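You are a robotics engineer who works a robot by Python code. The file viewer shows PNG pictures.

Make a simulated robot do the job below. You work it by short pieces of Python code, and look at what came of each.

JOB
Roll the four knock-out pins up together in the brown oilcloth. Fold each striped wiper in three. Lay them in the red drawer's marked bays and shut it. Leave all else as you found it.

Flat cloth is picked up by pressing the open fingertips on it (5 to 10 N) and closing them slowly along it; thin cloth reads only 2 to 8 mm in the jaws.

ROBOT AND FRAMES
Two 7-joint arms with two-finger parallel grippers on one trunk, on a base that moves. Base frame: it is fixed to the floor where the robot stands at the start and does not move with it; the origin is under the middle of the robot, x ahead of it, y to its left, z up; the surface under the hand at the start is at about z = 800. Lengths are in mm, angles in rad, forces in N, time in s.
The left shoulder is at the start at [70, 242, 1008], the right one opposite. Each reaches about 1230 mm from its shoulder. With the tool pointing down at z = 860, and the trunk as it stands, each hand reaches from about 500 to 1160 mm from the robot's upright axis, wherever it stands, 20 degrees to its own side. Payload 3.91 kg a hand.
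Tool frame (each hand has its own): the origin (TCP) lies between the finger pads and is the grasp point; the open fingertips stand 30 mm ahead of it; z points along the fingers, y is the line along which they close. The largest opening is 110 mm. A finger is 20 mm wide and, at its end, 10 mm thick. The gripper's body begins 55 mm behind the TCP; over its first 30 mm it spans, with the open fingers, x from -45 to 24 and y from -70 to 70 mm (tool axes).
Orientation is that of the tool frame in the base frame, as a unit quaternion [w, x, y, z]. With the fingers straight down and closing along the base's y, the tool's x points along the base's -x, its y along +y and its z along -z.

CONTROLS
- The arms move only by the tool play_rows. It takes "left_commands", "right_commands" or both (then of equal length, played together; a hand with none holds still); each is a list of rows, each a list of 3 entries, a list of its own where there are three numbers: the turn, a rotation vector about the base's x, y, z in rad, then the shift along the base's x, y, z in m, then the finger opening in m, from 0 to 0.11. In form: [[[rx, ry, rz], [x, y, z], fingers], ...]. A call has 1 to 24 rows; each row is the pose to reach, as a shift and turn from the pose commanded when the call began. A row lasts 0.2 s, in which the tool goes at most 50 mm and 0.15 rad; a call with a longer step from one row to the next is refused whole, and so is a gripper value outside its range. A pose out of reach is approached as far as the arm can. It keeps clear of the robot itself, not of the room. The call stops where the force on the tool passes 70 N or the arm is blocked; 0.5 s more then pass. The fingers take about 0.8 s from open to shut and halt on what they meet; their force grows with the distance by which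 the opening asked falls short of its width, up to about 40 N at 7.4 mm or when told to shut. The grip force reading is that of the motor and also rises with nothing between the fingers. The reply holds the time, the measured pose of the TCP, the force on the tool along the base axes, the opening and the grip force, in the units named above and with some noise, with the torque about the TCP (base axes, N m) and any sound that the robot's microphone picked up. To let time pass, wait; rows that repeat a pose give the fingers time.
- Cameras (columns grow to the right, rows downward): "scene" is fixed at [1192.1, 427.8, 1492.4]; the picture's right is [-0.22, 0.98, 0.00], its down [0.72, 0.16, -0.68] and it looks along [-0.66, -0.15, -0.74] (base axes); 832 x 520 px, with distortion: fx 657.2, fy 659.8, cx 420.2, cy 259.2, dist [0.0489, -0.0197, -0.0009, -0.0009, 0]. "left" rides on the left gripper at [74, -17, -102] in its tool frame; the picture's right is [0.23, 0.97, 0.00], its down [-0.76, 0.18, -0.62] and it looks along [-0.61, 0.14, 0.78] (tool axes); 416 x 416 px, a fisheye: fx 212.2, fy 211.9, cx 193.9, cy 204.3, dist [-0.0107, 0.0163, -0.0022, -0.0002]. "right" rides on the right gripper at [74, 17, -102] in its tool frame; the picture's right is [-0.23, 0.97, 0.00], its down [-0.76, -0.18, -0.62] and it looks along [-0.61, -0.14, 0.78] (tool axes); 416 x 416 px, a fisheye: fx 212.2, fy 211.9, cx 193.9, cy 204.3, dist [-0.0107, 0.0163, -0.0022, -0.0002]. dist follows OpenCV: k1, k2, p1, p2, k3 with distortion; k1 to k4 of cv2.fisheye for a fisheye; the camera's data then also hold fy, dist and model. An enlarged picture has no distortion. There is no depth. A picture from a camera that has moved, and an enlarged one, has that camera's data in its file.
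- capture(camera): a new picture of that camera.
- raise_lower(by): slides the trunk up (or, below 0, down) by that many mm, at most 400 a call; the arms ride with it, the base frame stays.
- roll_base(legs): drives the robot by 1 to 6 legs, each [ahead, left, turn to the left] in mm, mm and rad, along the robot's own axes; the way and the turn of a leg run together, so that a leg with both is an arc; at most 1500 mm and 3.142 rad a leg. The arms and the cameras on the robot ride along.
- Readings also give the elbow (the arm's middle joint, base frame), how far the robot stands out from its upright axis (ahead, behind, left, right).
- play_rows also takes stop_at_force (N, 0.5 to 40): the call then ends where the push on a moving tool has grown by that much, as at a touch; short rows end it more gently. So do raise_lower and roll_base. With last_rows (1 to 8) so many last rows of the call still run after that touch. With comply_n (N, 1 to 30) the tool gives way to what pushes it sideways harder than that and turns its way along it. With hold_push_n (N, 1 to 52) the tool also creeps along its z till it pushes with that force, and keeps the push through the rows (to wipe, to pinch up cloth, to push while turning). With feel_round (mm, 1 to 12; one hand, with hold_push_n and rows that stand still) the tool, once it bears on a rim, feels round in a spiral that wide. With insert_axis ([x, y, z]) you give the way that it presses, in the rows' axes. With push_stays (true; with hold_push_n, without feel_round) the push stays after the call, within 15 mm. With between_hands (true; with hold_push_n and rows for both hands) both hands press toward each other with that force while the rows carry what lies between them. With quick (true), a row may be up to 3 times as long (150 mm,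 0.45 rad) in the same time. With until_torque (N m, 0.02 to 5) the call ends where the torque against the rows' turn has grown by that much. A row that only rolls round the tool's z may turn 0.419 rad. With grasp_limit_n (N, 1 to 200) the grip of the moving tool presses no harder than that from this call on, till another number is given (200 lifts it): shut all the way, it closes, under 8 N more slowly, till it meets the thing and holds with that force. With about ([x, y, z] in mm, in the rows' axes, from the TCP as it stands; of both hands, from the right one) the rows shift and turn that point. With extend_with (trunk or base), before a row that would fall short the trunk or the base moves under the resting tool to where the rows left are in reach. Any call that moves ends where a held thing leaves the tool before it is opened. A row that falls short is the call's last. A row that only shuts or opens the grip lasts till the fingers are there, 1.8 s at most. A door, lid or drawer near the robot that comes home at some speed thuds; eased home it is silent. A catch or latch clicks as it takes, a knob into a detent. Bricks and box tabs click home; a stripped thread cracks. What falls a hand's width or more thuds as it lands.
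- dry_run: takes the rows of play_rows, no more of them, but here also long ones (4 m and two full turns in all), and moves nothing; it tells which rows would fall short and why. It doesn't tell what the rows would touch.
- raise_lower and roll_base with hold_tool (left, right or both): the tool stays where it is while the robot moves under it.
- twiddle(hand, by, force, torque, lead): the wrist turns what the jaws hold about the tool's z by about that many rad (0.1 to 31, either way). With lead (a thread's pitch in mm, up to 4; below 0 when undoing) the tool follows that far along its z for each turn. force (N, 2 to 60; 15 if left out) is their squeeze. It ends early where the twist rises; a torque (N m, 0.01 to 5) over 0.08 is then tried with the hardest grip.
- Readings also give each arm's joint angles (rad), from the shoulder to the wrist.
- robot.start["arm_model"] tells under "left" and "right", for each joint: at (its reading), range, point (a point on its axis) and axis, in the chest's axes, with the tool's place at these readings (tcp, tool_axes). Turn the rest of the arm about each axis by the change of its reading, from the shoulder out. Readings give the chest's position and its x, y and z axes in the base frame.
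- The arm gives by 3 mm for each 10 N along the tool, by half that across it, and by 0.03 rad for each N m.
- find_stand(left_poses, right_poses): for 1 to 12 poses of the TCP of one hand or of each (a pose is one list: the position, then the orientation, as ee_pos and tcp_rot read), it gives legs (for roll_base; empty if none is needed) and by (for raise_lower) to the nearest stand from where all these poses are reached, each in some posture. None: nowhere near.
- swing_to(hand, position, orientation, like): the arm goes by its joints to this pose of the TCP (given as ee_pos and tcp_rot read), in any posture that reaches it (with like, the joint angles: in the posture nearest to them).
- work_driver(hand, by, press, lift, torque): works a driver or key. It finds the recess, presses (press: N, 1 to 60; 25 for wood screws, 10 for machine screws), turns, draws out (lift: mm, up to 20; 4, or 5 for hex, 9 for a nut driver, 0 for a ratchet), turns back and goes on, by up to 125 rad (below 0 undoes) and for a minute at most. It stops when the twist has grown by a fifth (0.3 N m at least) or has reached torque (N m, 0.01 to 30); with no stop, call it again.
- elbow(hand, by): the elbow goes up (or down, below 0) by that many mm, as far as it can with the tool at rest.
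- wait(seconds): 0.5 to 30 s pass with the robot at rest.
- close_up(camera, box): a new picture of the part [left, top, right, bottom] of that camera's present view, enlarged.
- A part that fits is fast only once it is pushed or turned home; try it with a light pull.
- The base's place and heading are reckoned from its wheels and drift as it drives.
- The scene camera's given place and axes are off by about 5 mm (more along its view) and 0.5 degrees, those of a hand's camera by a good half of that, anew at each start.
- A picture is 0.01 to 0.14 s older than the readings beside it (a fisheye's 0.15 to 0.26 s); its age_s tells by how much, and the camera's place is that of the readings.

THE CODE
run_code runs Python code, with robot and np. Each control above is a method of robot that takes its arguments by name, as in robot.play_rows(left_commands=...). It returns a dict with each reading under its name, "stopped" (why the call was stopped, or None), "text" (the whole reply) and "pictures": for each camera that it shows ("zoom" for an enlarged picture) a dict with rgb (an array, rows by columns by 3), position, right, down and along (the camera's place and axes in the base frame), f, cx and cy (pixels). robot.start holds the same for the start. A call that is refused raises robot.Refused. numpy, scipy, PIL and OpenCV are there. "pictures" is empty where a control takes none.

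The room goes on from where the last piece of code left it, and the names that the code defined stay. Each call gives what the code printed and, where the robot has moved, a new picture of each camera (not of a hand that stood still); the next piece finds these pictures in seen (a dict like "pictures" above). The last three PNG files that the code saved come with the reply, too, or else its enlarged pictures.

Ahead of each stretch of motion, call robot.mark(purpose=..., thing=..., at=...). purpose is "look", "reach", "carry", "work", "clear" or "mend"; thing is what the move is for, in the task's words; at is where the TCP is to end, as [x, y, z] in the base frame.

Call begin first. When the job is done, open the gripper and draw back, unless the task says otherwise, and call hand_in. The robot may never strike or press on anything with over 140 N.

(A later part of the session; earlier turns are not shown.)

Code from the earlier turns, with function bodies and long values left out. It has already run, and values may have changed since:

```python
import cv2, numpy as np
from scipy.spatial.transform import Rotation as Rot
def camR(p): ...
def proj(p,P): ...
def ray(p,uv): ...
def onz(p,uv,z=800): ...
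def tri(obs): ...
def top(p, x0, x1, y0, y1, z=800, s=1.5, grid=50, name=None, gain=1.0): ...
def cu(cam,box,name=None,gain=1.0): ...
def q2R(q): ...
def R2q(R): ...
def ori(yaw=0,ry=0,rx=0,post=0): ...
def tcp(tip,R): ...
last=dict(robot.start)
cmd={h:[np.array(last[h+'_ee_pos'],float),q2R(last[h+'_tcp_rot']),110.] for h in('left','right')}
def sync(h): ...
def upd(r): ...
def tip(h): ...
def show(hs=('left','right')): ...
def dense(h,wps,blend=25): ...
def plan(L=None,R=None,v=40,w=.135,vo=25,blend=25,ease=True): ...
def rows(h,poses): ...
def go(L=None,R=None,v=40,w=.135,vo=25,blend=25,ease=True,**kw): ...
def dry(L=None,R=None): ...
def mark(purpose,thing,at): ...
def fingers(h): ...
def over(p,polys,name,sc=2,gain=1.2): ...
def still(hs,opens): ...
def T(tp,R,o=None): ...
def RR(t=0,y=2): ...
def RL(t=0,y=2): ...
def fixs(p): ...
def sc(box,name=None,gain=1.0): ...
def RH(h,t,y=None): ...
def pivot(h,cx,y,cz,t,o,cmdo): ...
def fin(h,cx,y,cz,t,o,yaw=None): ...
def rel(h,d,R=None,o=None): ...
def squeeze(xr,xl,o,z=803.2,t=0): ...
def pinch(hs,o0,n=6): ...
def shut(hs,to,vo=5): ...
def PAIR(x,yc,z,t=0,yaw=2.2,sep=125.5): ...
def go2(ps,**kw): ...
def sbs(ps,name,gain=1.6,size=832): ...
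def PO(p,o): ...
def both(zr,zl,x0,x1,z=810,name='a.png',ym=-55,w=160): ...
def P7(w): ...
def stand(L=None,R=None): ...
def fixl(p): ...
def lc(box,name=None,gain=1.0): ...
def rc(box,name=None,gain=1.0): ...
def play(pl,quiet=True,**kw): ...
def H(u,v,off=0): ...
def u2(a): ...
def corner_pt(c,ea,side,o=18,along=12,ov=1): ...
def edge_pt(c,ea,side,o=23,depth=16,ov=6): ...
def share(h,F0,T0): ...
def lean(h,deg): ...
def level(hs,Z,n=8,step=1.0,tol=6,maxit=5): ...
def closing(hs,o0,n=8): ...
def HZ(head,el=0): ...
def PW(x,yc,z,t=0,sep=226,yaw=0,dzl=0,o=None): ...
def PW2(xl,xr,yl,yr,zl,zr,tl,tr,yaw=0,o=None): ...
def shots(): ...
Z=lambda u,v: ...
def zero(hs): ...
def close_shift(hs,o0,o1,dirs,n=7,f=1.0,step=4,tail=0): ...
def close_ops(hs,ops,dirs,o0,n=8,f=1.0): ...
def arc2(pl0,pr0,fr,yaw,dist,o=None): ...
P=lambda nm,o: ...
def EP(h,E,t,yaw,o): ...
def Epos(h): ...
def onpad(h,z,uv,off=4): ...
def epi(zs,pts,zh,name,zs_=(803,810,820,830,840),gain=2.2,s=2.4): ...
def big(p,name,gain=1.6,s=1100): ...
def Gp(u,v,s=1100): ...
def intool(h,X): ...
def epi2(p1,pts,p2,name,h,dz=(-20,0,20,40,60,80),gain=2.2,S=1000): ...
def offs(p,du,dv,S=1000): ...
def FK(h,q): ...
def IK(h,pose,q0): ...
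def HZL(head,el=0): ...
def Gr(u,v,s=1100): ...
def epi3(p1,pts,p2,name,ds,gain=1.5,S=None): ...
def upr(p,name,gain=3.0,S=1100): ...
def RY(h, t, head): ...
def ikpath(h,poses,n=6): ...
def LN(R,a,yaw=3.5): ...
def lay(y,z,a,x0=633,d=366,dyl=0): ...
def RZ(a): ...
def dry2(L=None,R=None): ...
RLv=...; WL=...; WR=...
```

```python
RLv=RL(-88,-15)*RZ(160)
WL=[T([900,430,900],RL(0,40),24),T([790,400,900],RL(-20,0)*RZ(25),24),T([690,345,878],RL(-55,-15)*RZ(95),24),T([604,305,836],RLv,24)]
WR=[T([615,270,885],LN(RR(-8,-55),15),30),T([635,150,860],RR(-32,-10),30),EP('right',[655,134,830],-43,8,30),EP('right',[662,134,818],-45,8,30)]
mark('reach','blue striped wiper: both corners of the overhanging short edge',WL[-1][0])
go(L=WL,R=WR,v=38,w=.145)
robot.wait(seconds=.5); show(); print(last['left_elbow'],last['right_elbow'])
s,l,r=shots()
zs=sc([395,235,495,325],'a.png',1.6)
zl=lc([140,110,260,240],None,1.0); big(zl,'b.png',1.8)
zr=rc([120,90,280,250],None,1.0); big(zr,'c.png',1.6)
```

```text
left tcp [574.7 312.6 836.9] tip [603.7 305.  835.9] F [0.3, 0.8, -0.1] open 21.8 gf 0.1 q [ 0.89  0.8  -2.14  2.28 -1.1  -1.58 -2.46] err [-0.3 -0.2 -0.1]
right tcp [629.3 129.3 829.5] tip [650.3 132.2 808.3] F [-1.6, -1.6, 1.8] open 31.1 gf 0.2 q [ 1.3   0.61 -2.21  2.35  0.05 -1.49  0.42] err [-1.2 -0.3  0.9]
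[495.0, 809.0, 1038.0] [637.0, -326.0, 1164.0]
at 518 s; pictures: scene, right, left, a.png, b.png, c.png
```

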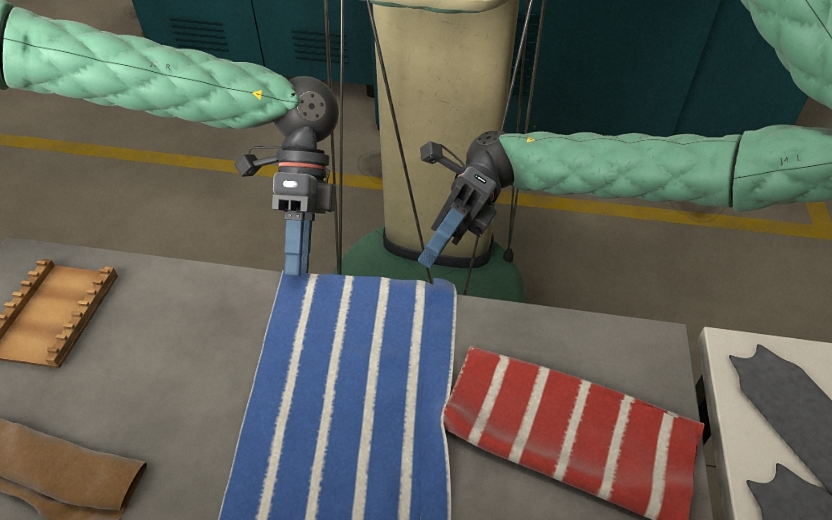

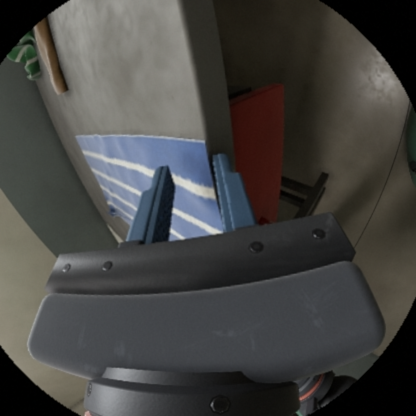

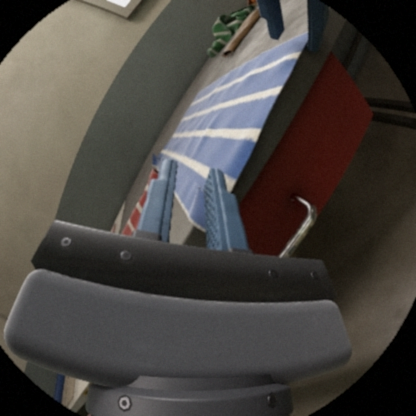

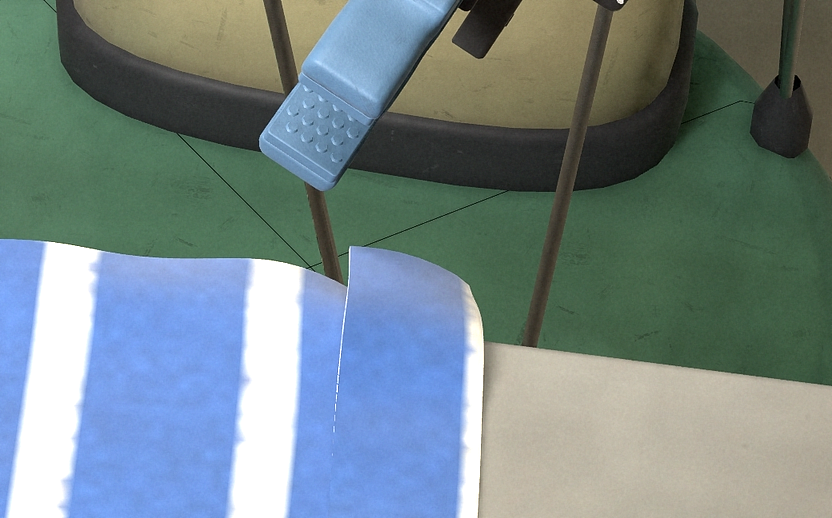

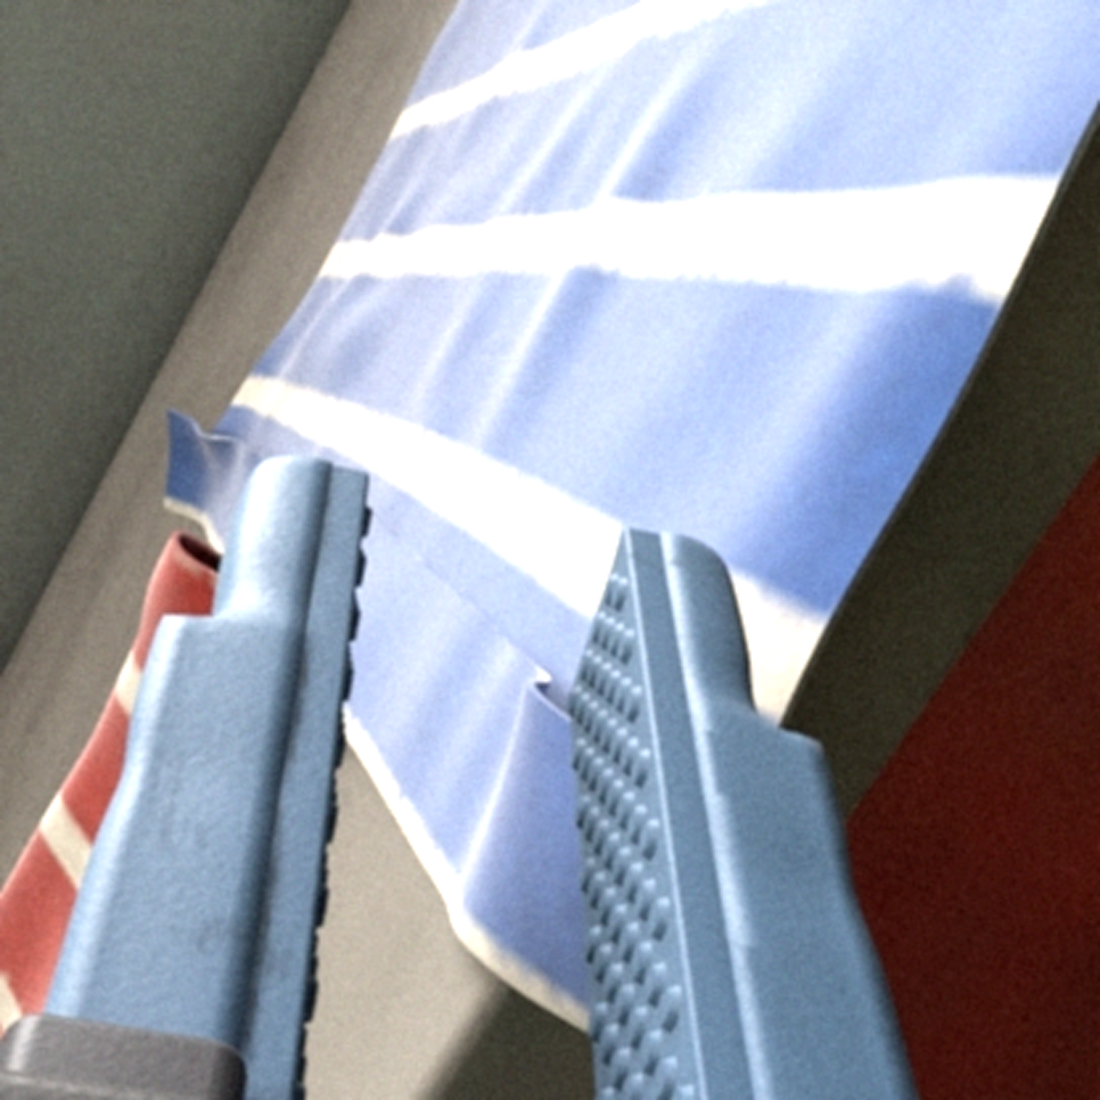

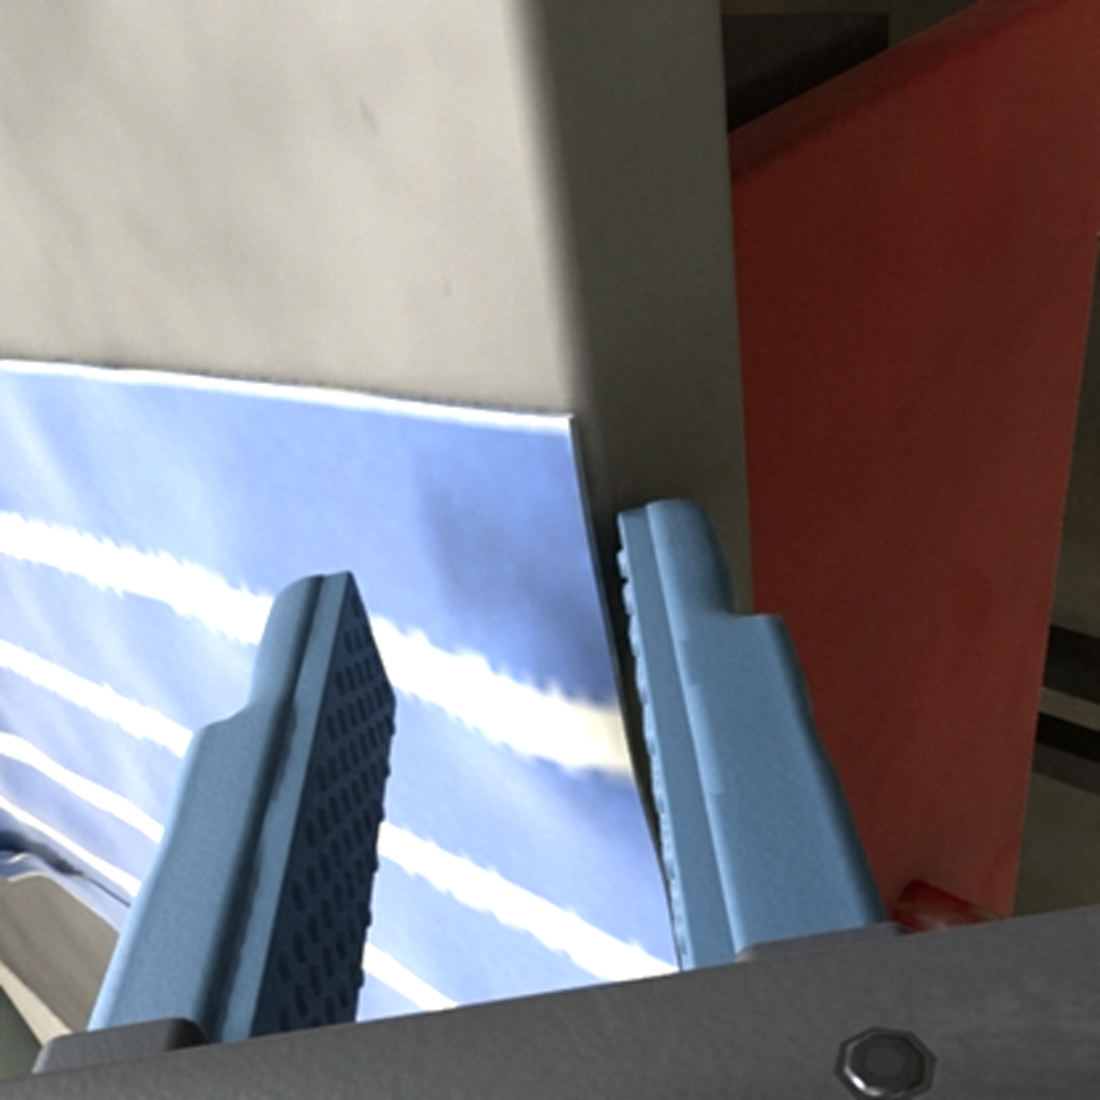

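```python
P('stripe2 -y',tri([(zs,(251,259)),(zl,Gp(830,615))]))
P('stripe3 +y',tri([(zs,(101,252)),(zl,Gp(1003,300))]))
P('stripe3 -y',tri([(zs,(45,241)),(zl,Gp(1060,180))]))
# lower pad tip corners, as the arm reckons them, against the scene picture
Rl=q2R(last['left_tcp_rot']); t_=tip('left')
for sx in(10,-10):
    X=t_+Rl.apply([sx,10.9,0]); print(X.round(1),proj(zs,X).round(),((proj(zl,X)+.5)*1100/416).round())
print('edge by left cam',onz(zl,[Gp(505,1000),Gp(440,1090)],800).round(1))
print('edge by right cam',onz(zr,[Gp(535,0),Gp(575,330)],800).round(1), 'D',onz(zr,[Gp(571,417),Gp(625,740)],802.5).round(1))
epi3(zs,[(351,247),(468,285),(348,290)],zl,'a.png',np.arange(860,940,5),gain=1.3)
```

```text
stripe2 -y [614.8 294.4 795.2] [1.4, 1.4]
stripe3 +y [621.1 259.  796.2] [1.4, 1.4]
stripe3 -y [622.3 246.1 798.2] [0.7, 0.7]
[600.1 292.3 829.1] [[250. 118.]] [[606. 495.]]
[604.7 310.5 822.2] [[321. 164.]] [[551. 677.]]
edge by left cam [[616.8 350.1 800. ]
 [617.4 364.6 800. ]]
edge by right cam [[644.7  70.4 800. ]
 [643.6  99.9 800. ]] D [[643.  108.4 802.5]
 [639.2 152.9 802.5]]
0 [642. 325. 839.] [595. 316. 782.]
1 [644. 353. 834.] [596. 346. 777.]
2 [650. 326. 833.] [603. 318. 775.]
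at 518 s; pictures: a.png
```

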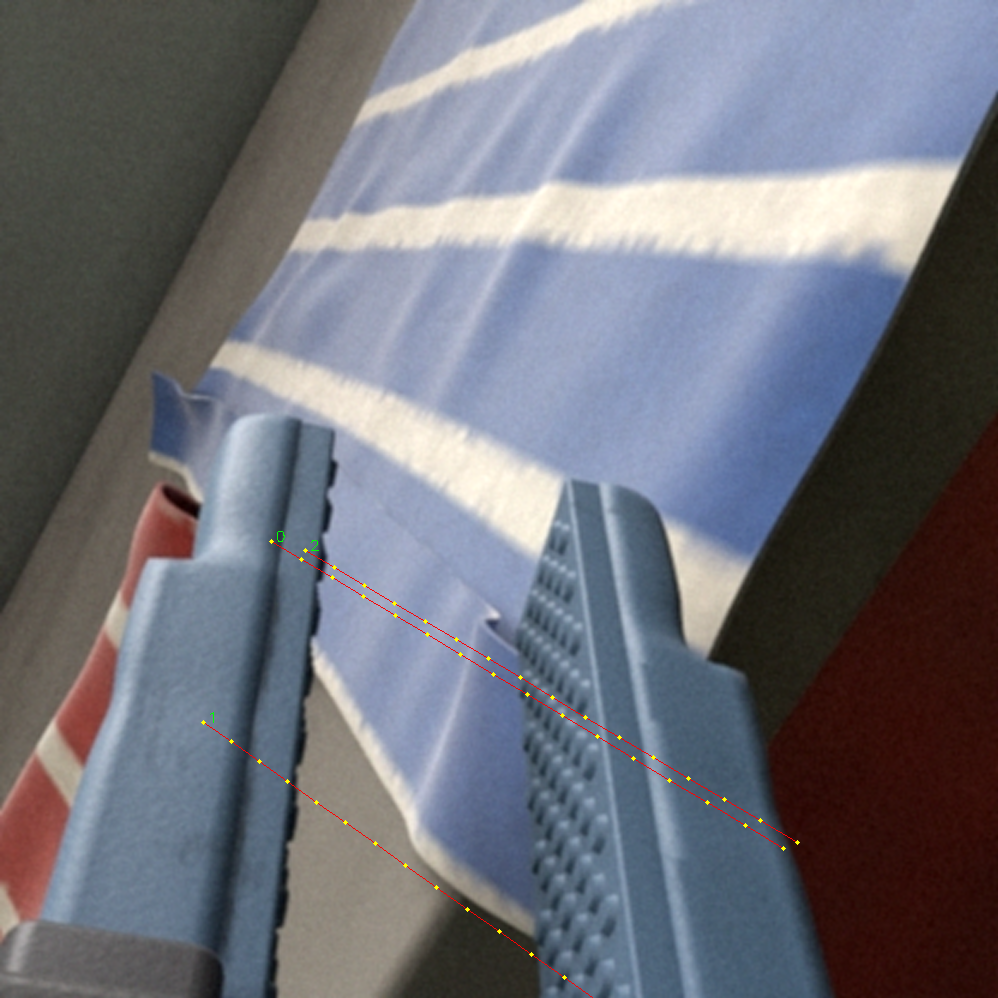

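```python
def LP(Lp,R,o): return T(np.array(Lp,float)-R.apply([0,o/2,0]),R,o)   # left: +y(tool) pad tip at Lp
cmd['left'][2]=21.8
mark('reach','blue striped wiper: corner of the folded-over hem',LP([621,300,803],RLv,22)[0])
go(L=[LP([620,299,818],RLv,21.8),LP([622,300,803],RLv,21.8)],R=[EP('right',[661,134,817],-45,8,45),EP('right',[664,134,813],-45,8,56)],v=10,vo=12)
robot.wait(seconds=.5); show()
zs=sc([395,235,495,325],'a.png',1.6)
zl=lc([140,110,260,240],None,1.0); big(zl,'b.png',1.5)
```

```text
left tcp [594.5 311.7 814.6] tip [623.5 304.1 813.6] F [0.4, 1.0, -0.1] open 21.8 gf 0.1 q [ 0.88  0.78 -2.13  2.22 -1.08 -1.55 -2.42] err [0.1 0.4 0.3]
right tcp [622.7 127.4 814.7] tip [643.7 130.3 793.5] F [0.7, -0.1, 0.7] open 57.0 gf 0.0 q [ 1.27  0.61 -2.22  2.34  0.02 -1.5   0.43] err [-0.7 -0.9  0.3]
at 521 s; pictures: scene, right, left, a.png, b.png
```

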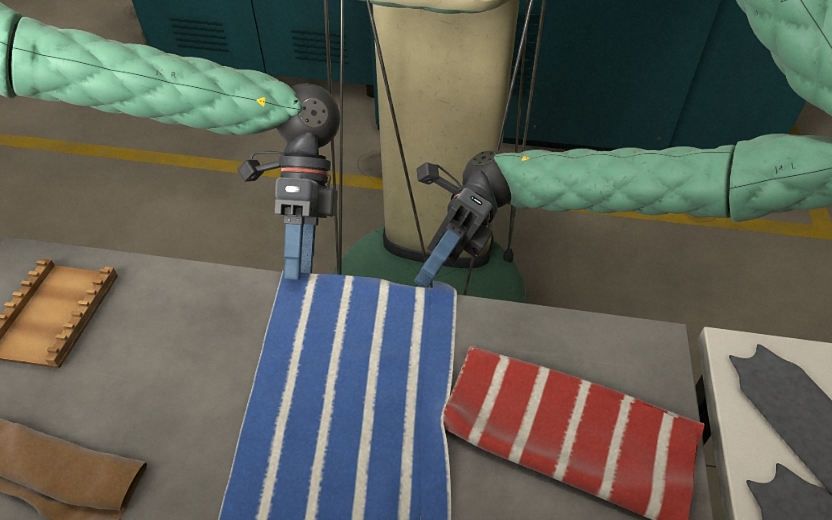

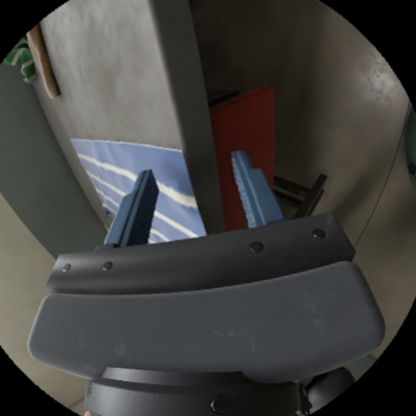

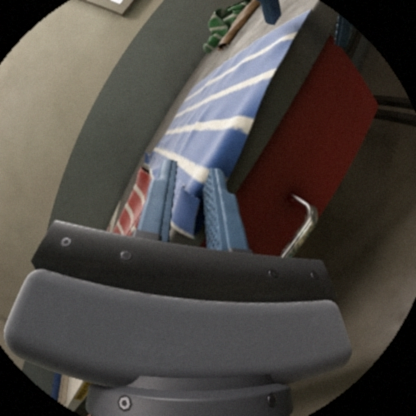

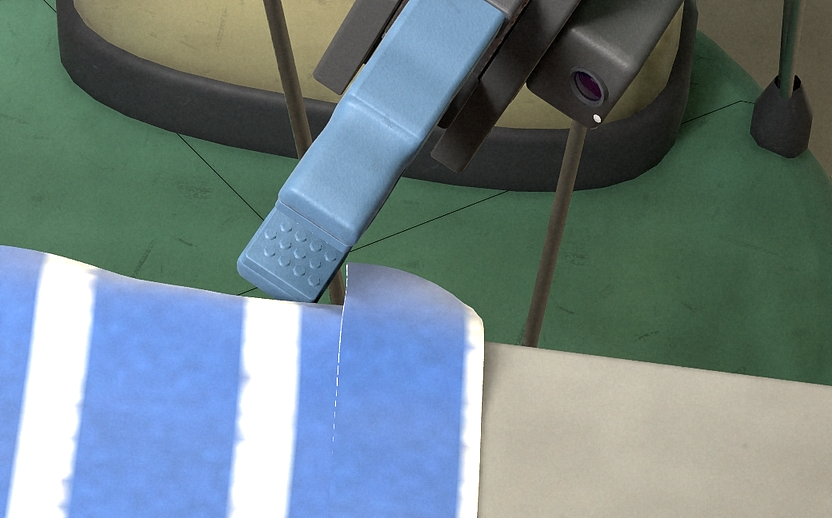

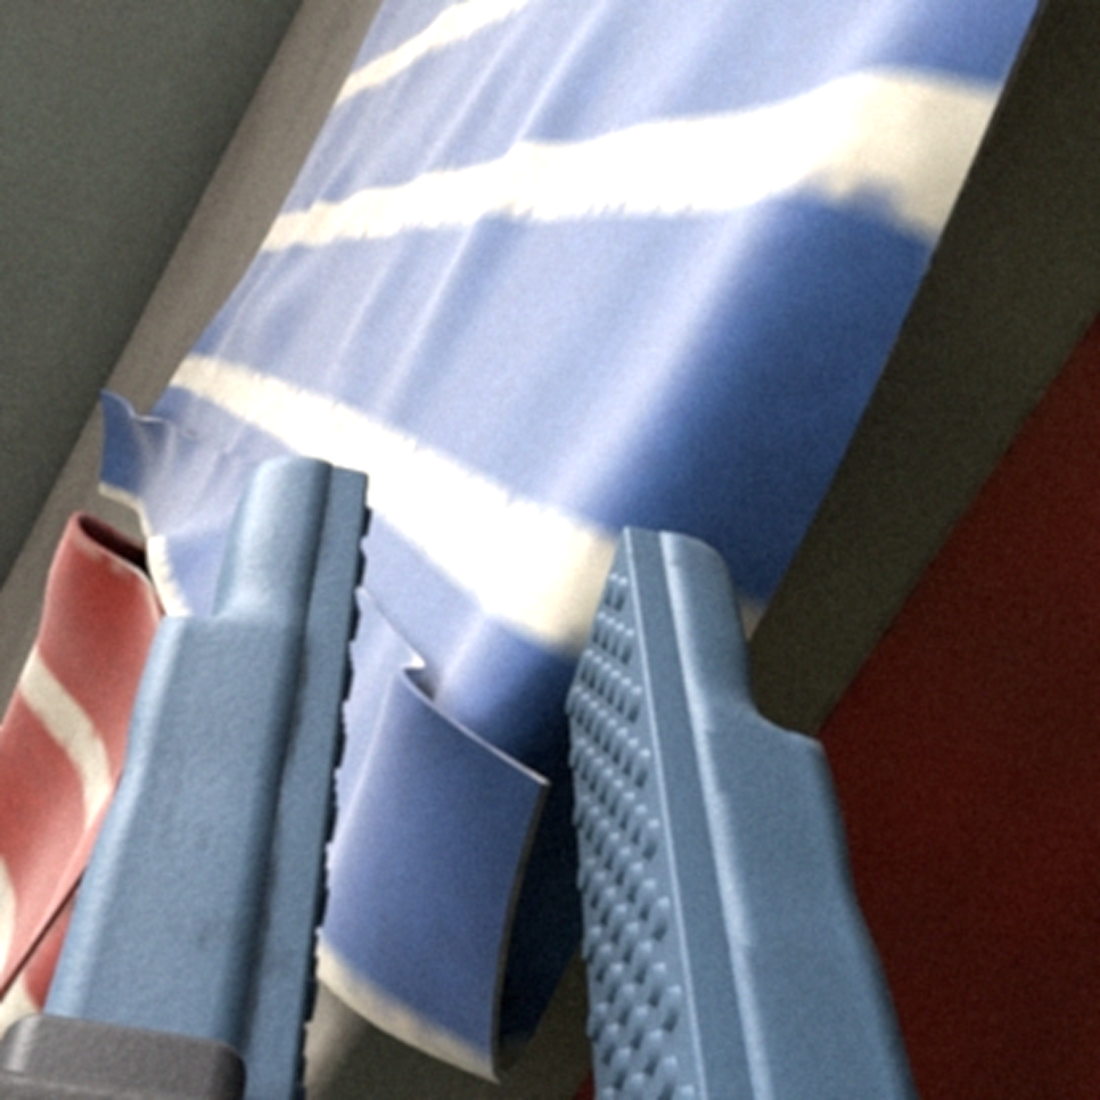

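```python
go(L=[LP([622,305,799],RLv,21.8),LP([621.5,321,794.5],RLv,21.8)],v=7,blend=5)
robot.wait(seconds=.5); show(['left'])
zs=sc([395,235,495,325],'a.png',1.6)
zl=lc([140,110,260,240],None,1.0); big(zl,'b.png',1.5)
```

```text
left tcp [593.7 332.6 805.7] tip [622.7 325.  804.7] F [0.8, 0.7, 0.3] open 21.8 gf 0.0 q [ 0.89  0.82 -2.15  2.21 -1.11 -1.53 -2.38] err [-0.2  0.3 -0.1]
at 522 s; pictures: scene, left, a.png, b.png
```

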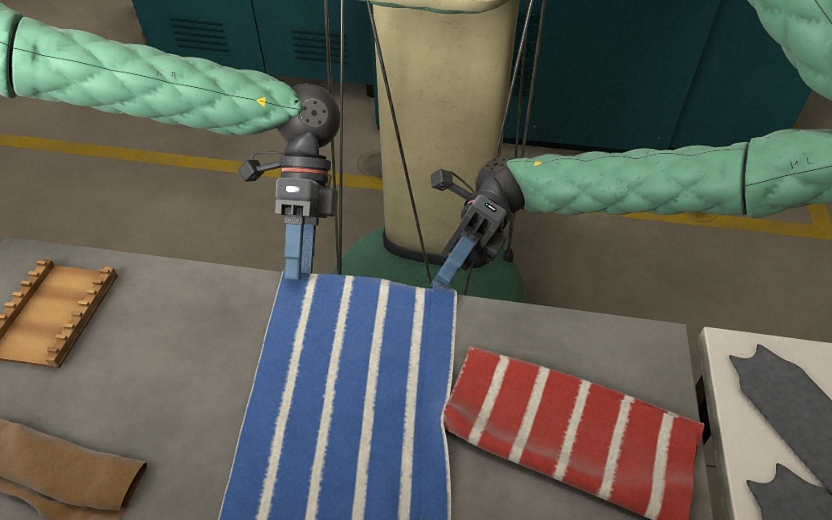

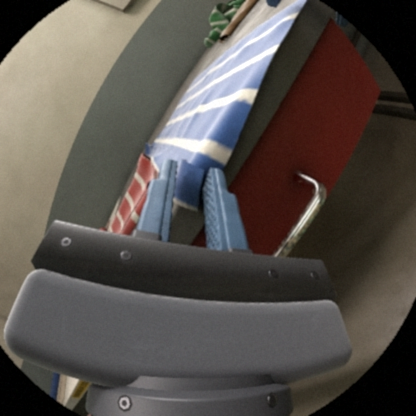

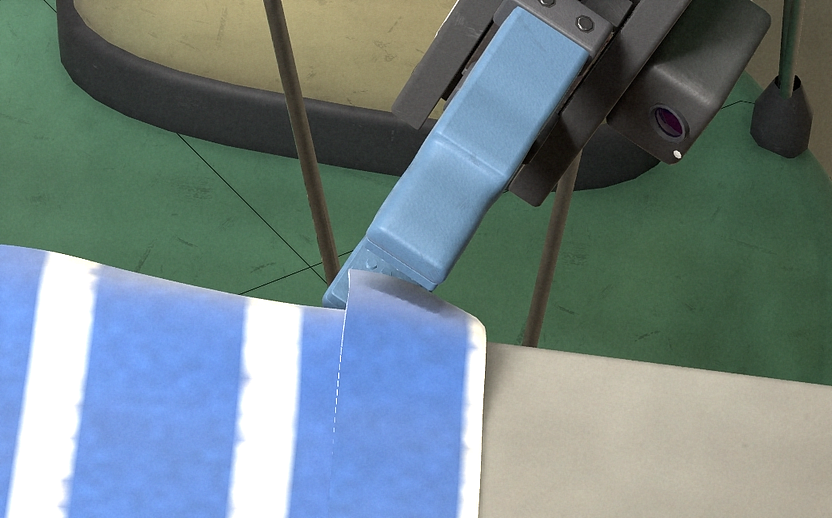

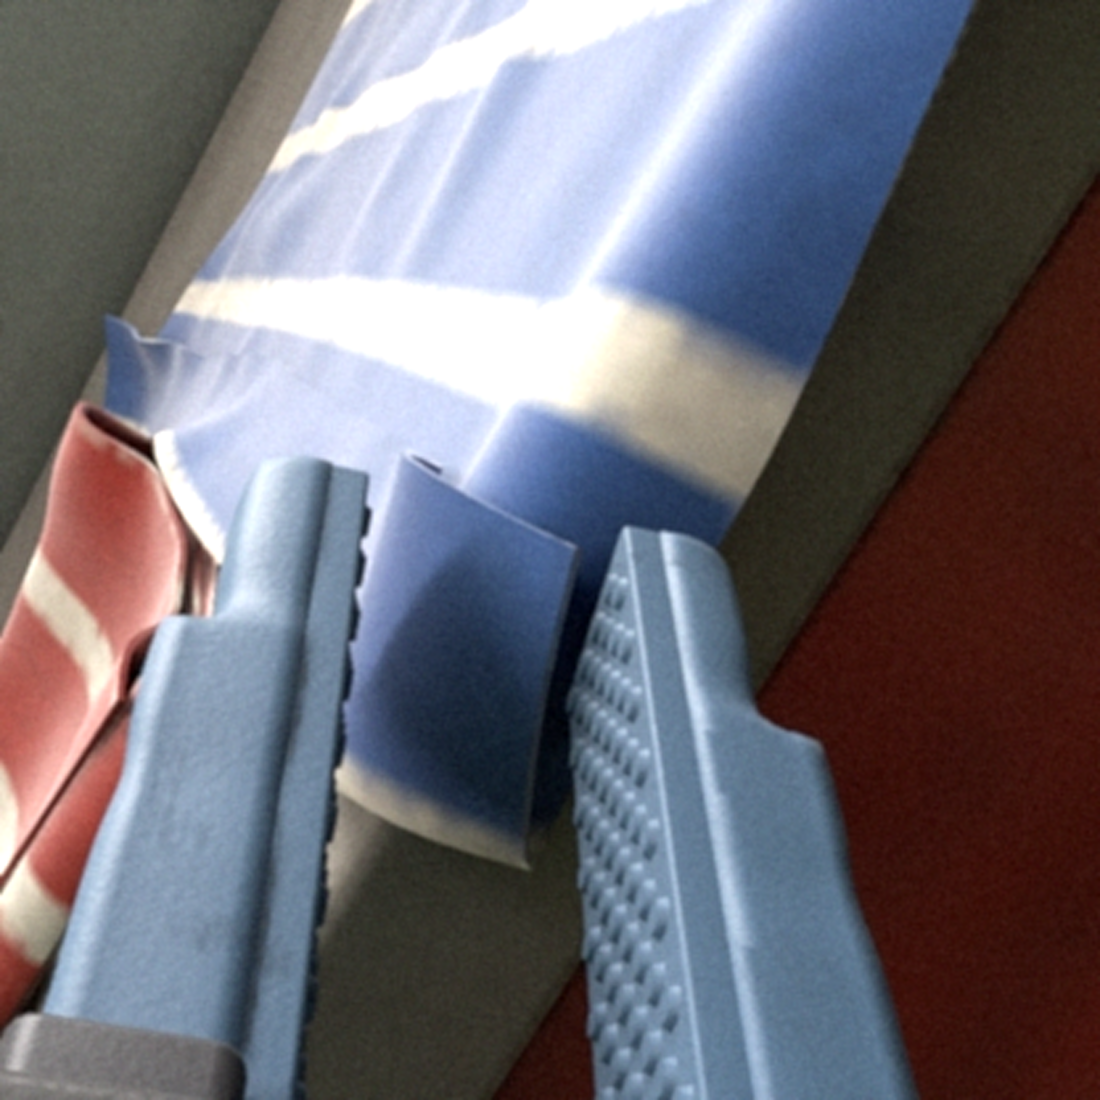

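```python
R2=RL(-88,-11)*RZ(166)
mark('reach','blue striped wiper: corner of the folded-over hem',LP([623.5,324,802],R2,0)[0])
go(L=[LP([623,324,799],R2,14),LP([624,324,801.5],R2,0)],v=6,vo=6,ease=False); go(L=[(None,None,0)],ease=False)
show(['left'])
zl=lc([140,110,260,240],None,1.0); big(zl,'b.png',1.5)
zs=sc([395,235,495,325],'a.png',1.6)
print(Epos('right'))
```

```text
left tcp [593.9 330.1 804. ] tip [623.4 324.5 803.1] F [0.0, 1.7, 5.6] open 1.9 gf 39.3 q [ 0.87  0.79 -2.13  2.2  -1.08 -1.61 -2.51] err [-0.7  0.4  1.5]
[663.668 133.532 813.606]
at 524 s; pictures: scene, left, b.png, a.png
```

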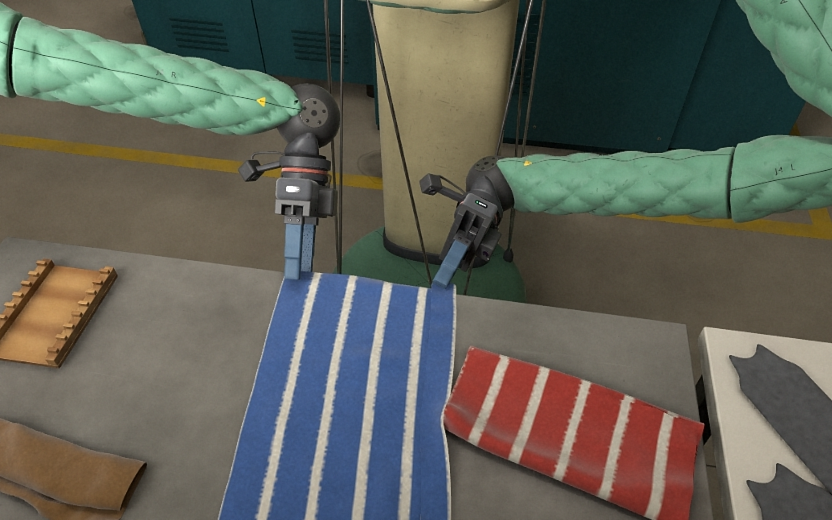

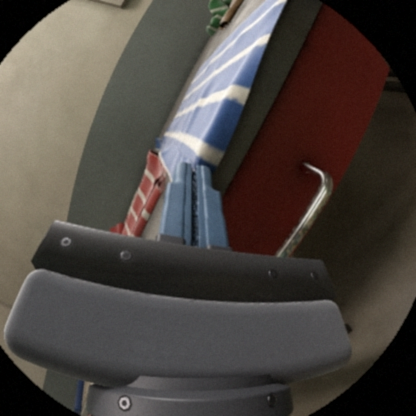

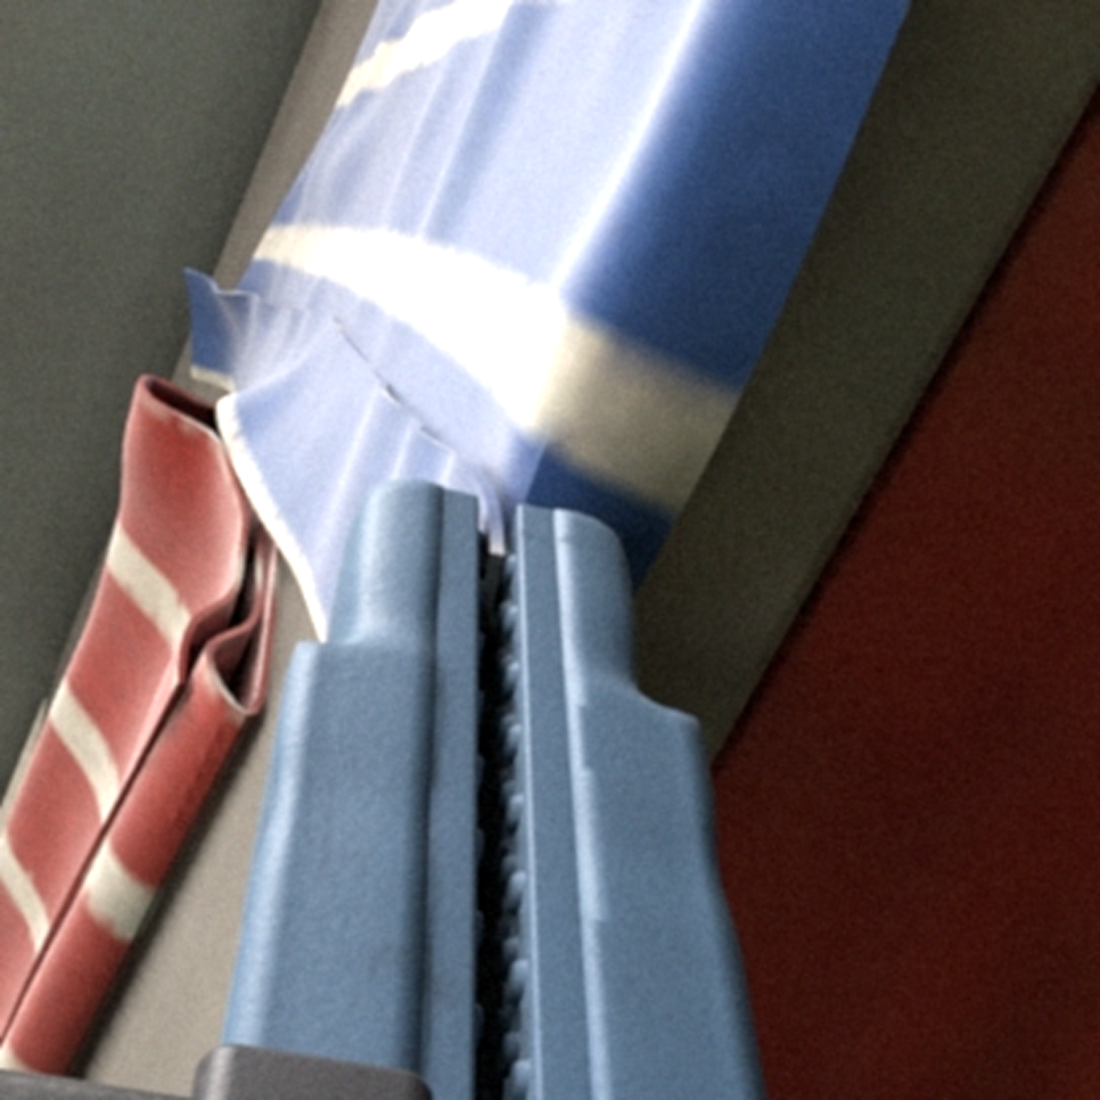

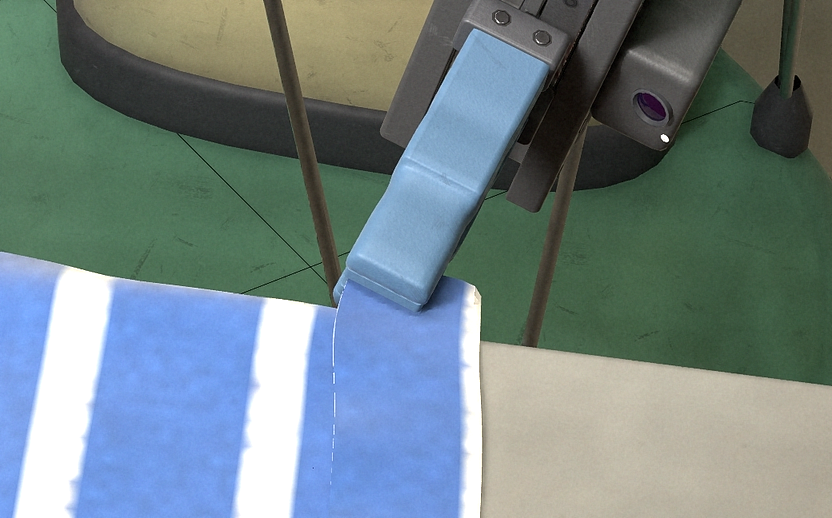

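```python
mark('reach','blue striped wiper: slide the other corner over the bench edge',EP('right',[642,138,803],-45,8,56)[0])
go(L=[rel('left',[-2,0,4],None,0),rel('left',[-3,0,5],None,0)],R=[EP('right',[665,138,806],-45,8,56),EP('right',[665,138,800.5],-45,8,56)],v=6)
upd(robot.wait(seconds=.5)); show(); print(Epos('right'))
zr=rc([100,90,280,250],None,1.0); big(zr,'c.png',1.6)
```

```text
left tcp [591.5 330.3 807.9] tip [620.9 324.6 806.8] F [0.7, 0.4, -0.3] open 1.9 gf 38.7 q [ 0.87  0.79 -2.13  2.21 -1.08 -1.61 -2.52] err [-0.1  0.6  0.4]
right tcp [624.  131.7 802.6] tip [645.1 134.6 781.5] F [1.0, -0.4, 1.4] open 57.0 gf 0.2 q [ 1.26  0.6  -2.22  2.31  0.   -1.49  0.43] err [-0.4 -0.6  0.7]
[664.98  137.358 801.68 ]
at 525 s; pictures: scene, right, left, c.png
```

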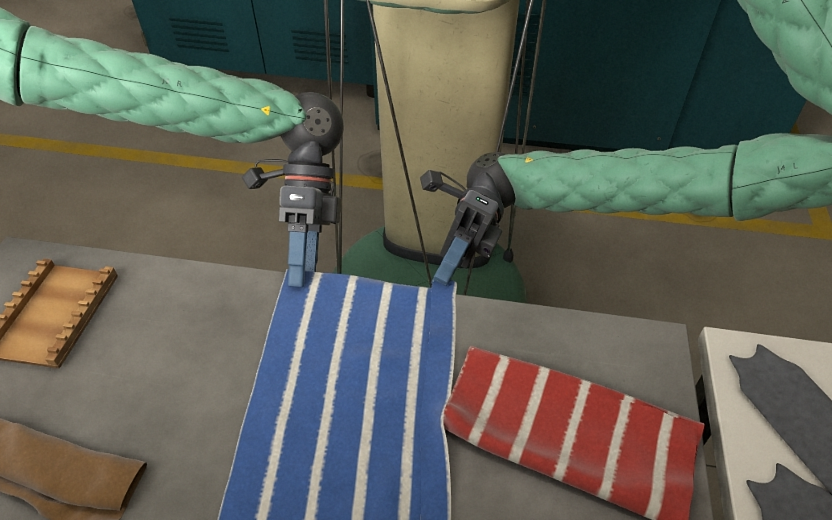

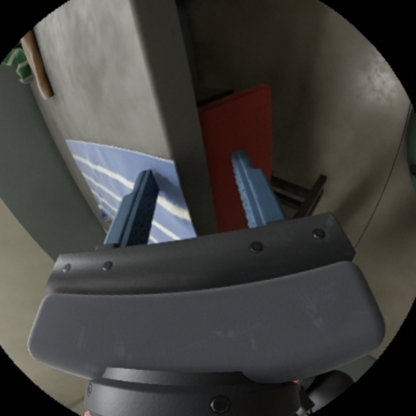

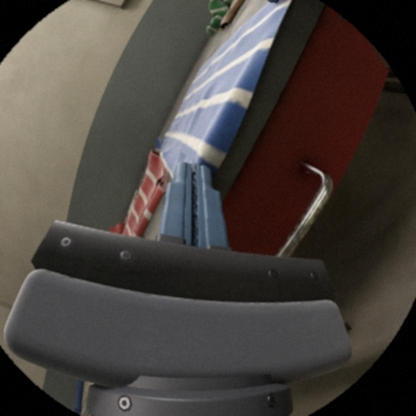

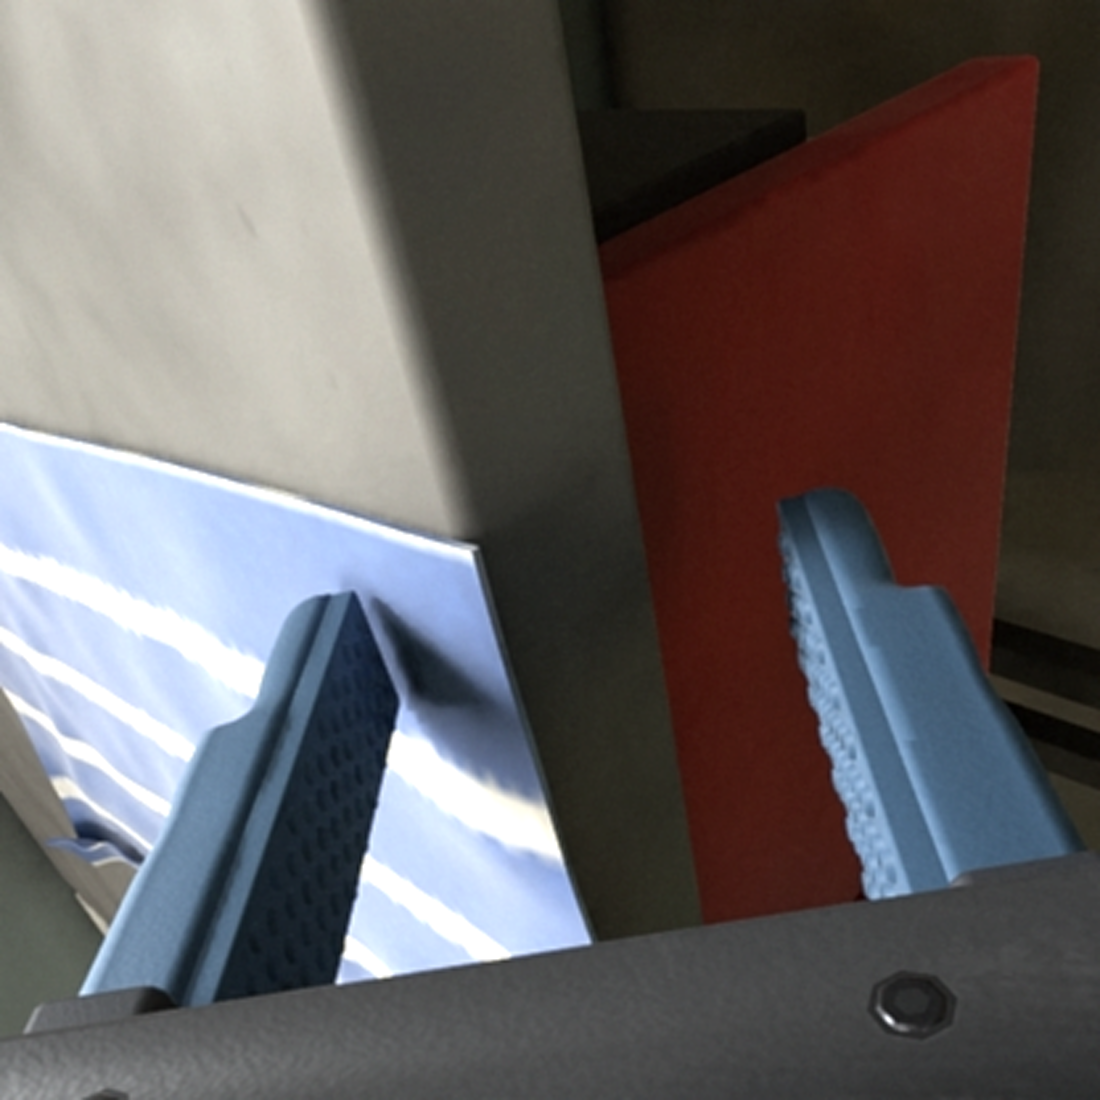

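```python
print(onz(zr,[Gp(380,200),Gp(470,510)],800).round(1),onz(zr,[Gp(474,548),Gp(560,840)],802).round(1))
go(L=[rel('left',[-1,0,0]),rel('left',[-15,0,1])],R=[EP('right',[664,138,799.7],-45,8,56),EP('right',[645,137,799.7],-45,8,56)],v=7,blend=1)
upd(robot.wait(seconds=.5)); show(); print(Epos('right'))
zr=rc([100,90,280,250],None,1.0); big(zr,'c.png',1.6)
```

```text
[[644.5  77.2 800. ]
 [641.4 109.6 800. ]] [[639.4 112.9 802. ]
 [634.9 159.5 802. ]]
left tcp [576.4 330.3 808.5] tip [605.8 324.6 807.4] F [1.0, 0.7, -0.1] open 1.9 gf 39.8 q [ 0.86  0.79 -2.15  2.22 -1.09 -1.63 -2.52] err [-0.2  0.6 -0. ]
right tcp [604.2 131.1 802. ] tip [625.4 134.  780.9] F [1.5, 0.0, 4.6] open 57.4 gf 1.3 q [ 1.19  0.62 -2.18  2.33 -0.04 -1.53  0.39] err [-0.2 -0.2  0.9]
[645.32  136.796 801.388]
at 527 s; pictures: scene, right, left, c.png
```

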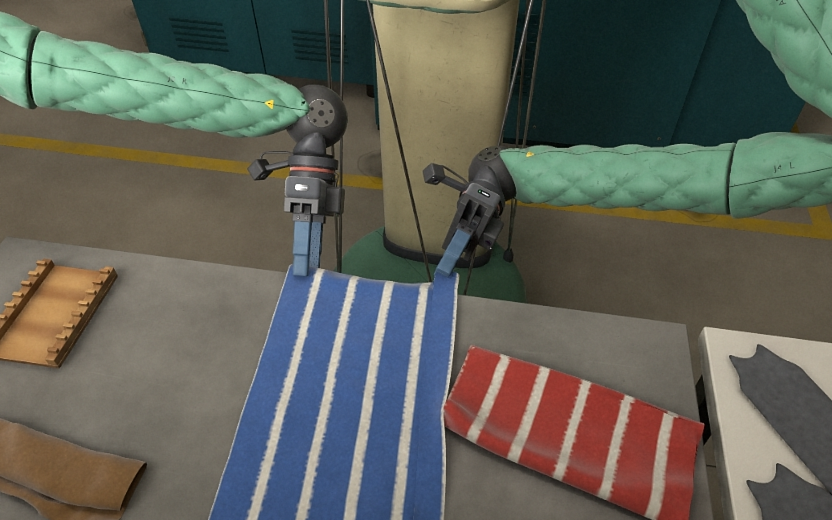

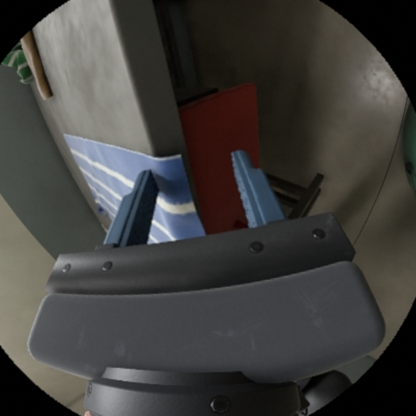

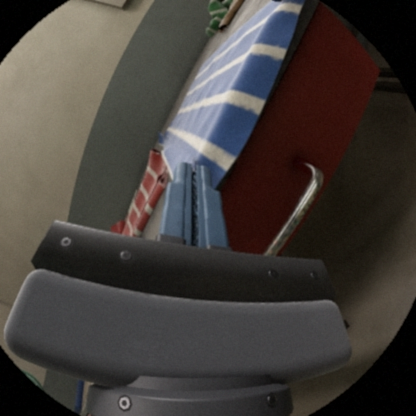

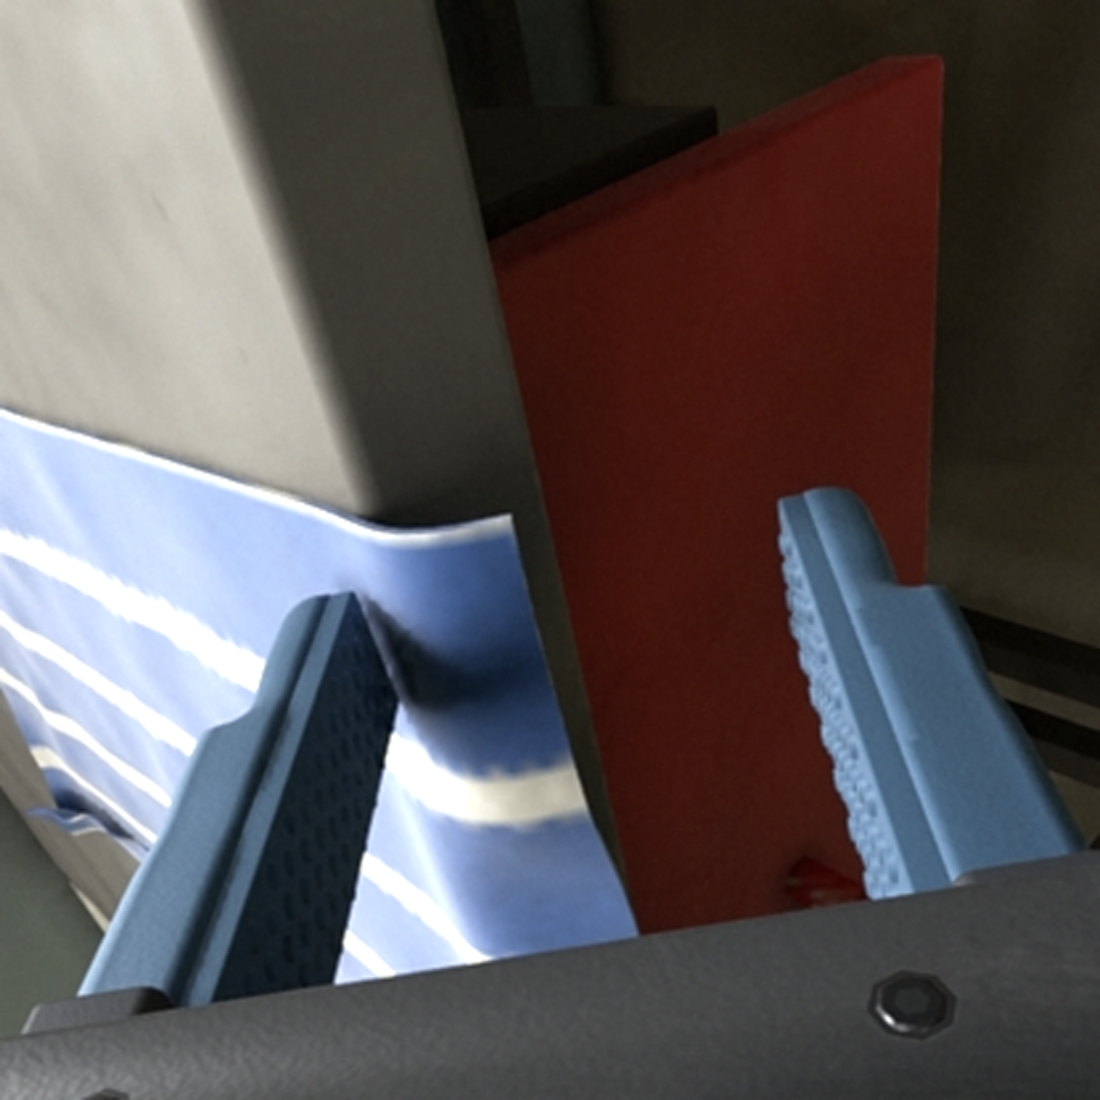

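```python
W=[EP('right',[640,137,800.5],-64,8,44),EP('right',[639,137,801],-66,8,30),EP('right',[639,137,802],-66,8,12),EP('right',[638,137,803.5],-66,8,0)]
print(dry2(R=W))
mark('reach','blue striped wiper: other corner of the short edge',W[-1][0])
go(R=W,v=9,w=.09,vo=7,blend=2); go(R=[(None,None,0)],ease=False)
upd(robot.wait(seconds=.5)); show(); print(Epos('right'))
zr=rc([100,90,280,250],None,1.0); big(zr,'c.png',1.6)
```

```text
every row is in reach
left tcp [576.6 329.9 808.5] tip [606.  324.2 807.4] F [0.5, 0.4, 0.0] open 1.9 gf 38.9 q [ 0.86  0.79 -2.15  2.22 -1.09 -1.63 -2.52] err [ 0.   0.2 -0. ]
right tcp [610.  132.8 815.7] tip [637.1 136.6 803.5] F [1.1, -0.1, 1.1] open 0.0 gf 30.5 q [ 1.04  0.65 -2.14  2.3  -0.49 -1.65  0.34] err [-0.9 -0.4 -0. ]
[637.129 136.605 803.47 ]
at 530 s; pictures: scene, right, c.png
```

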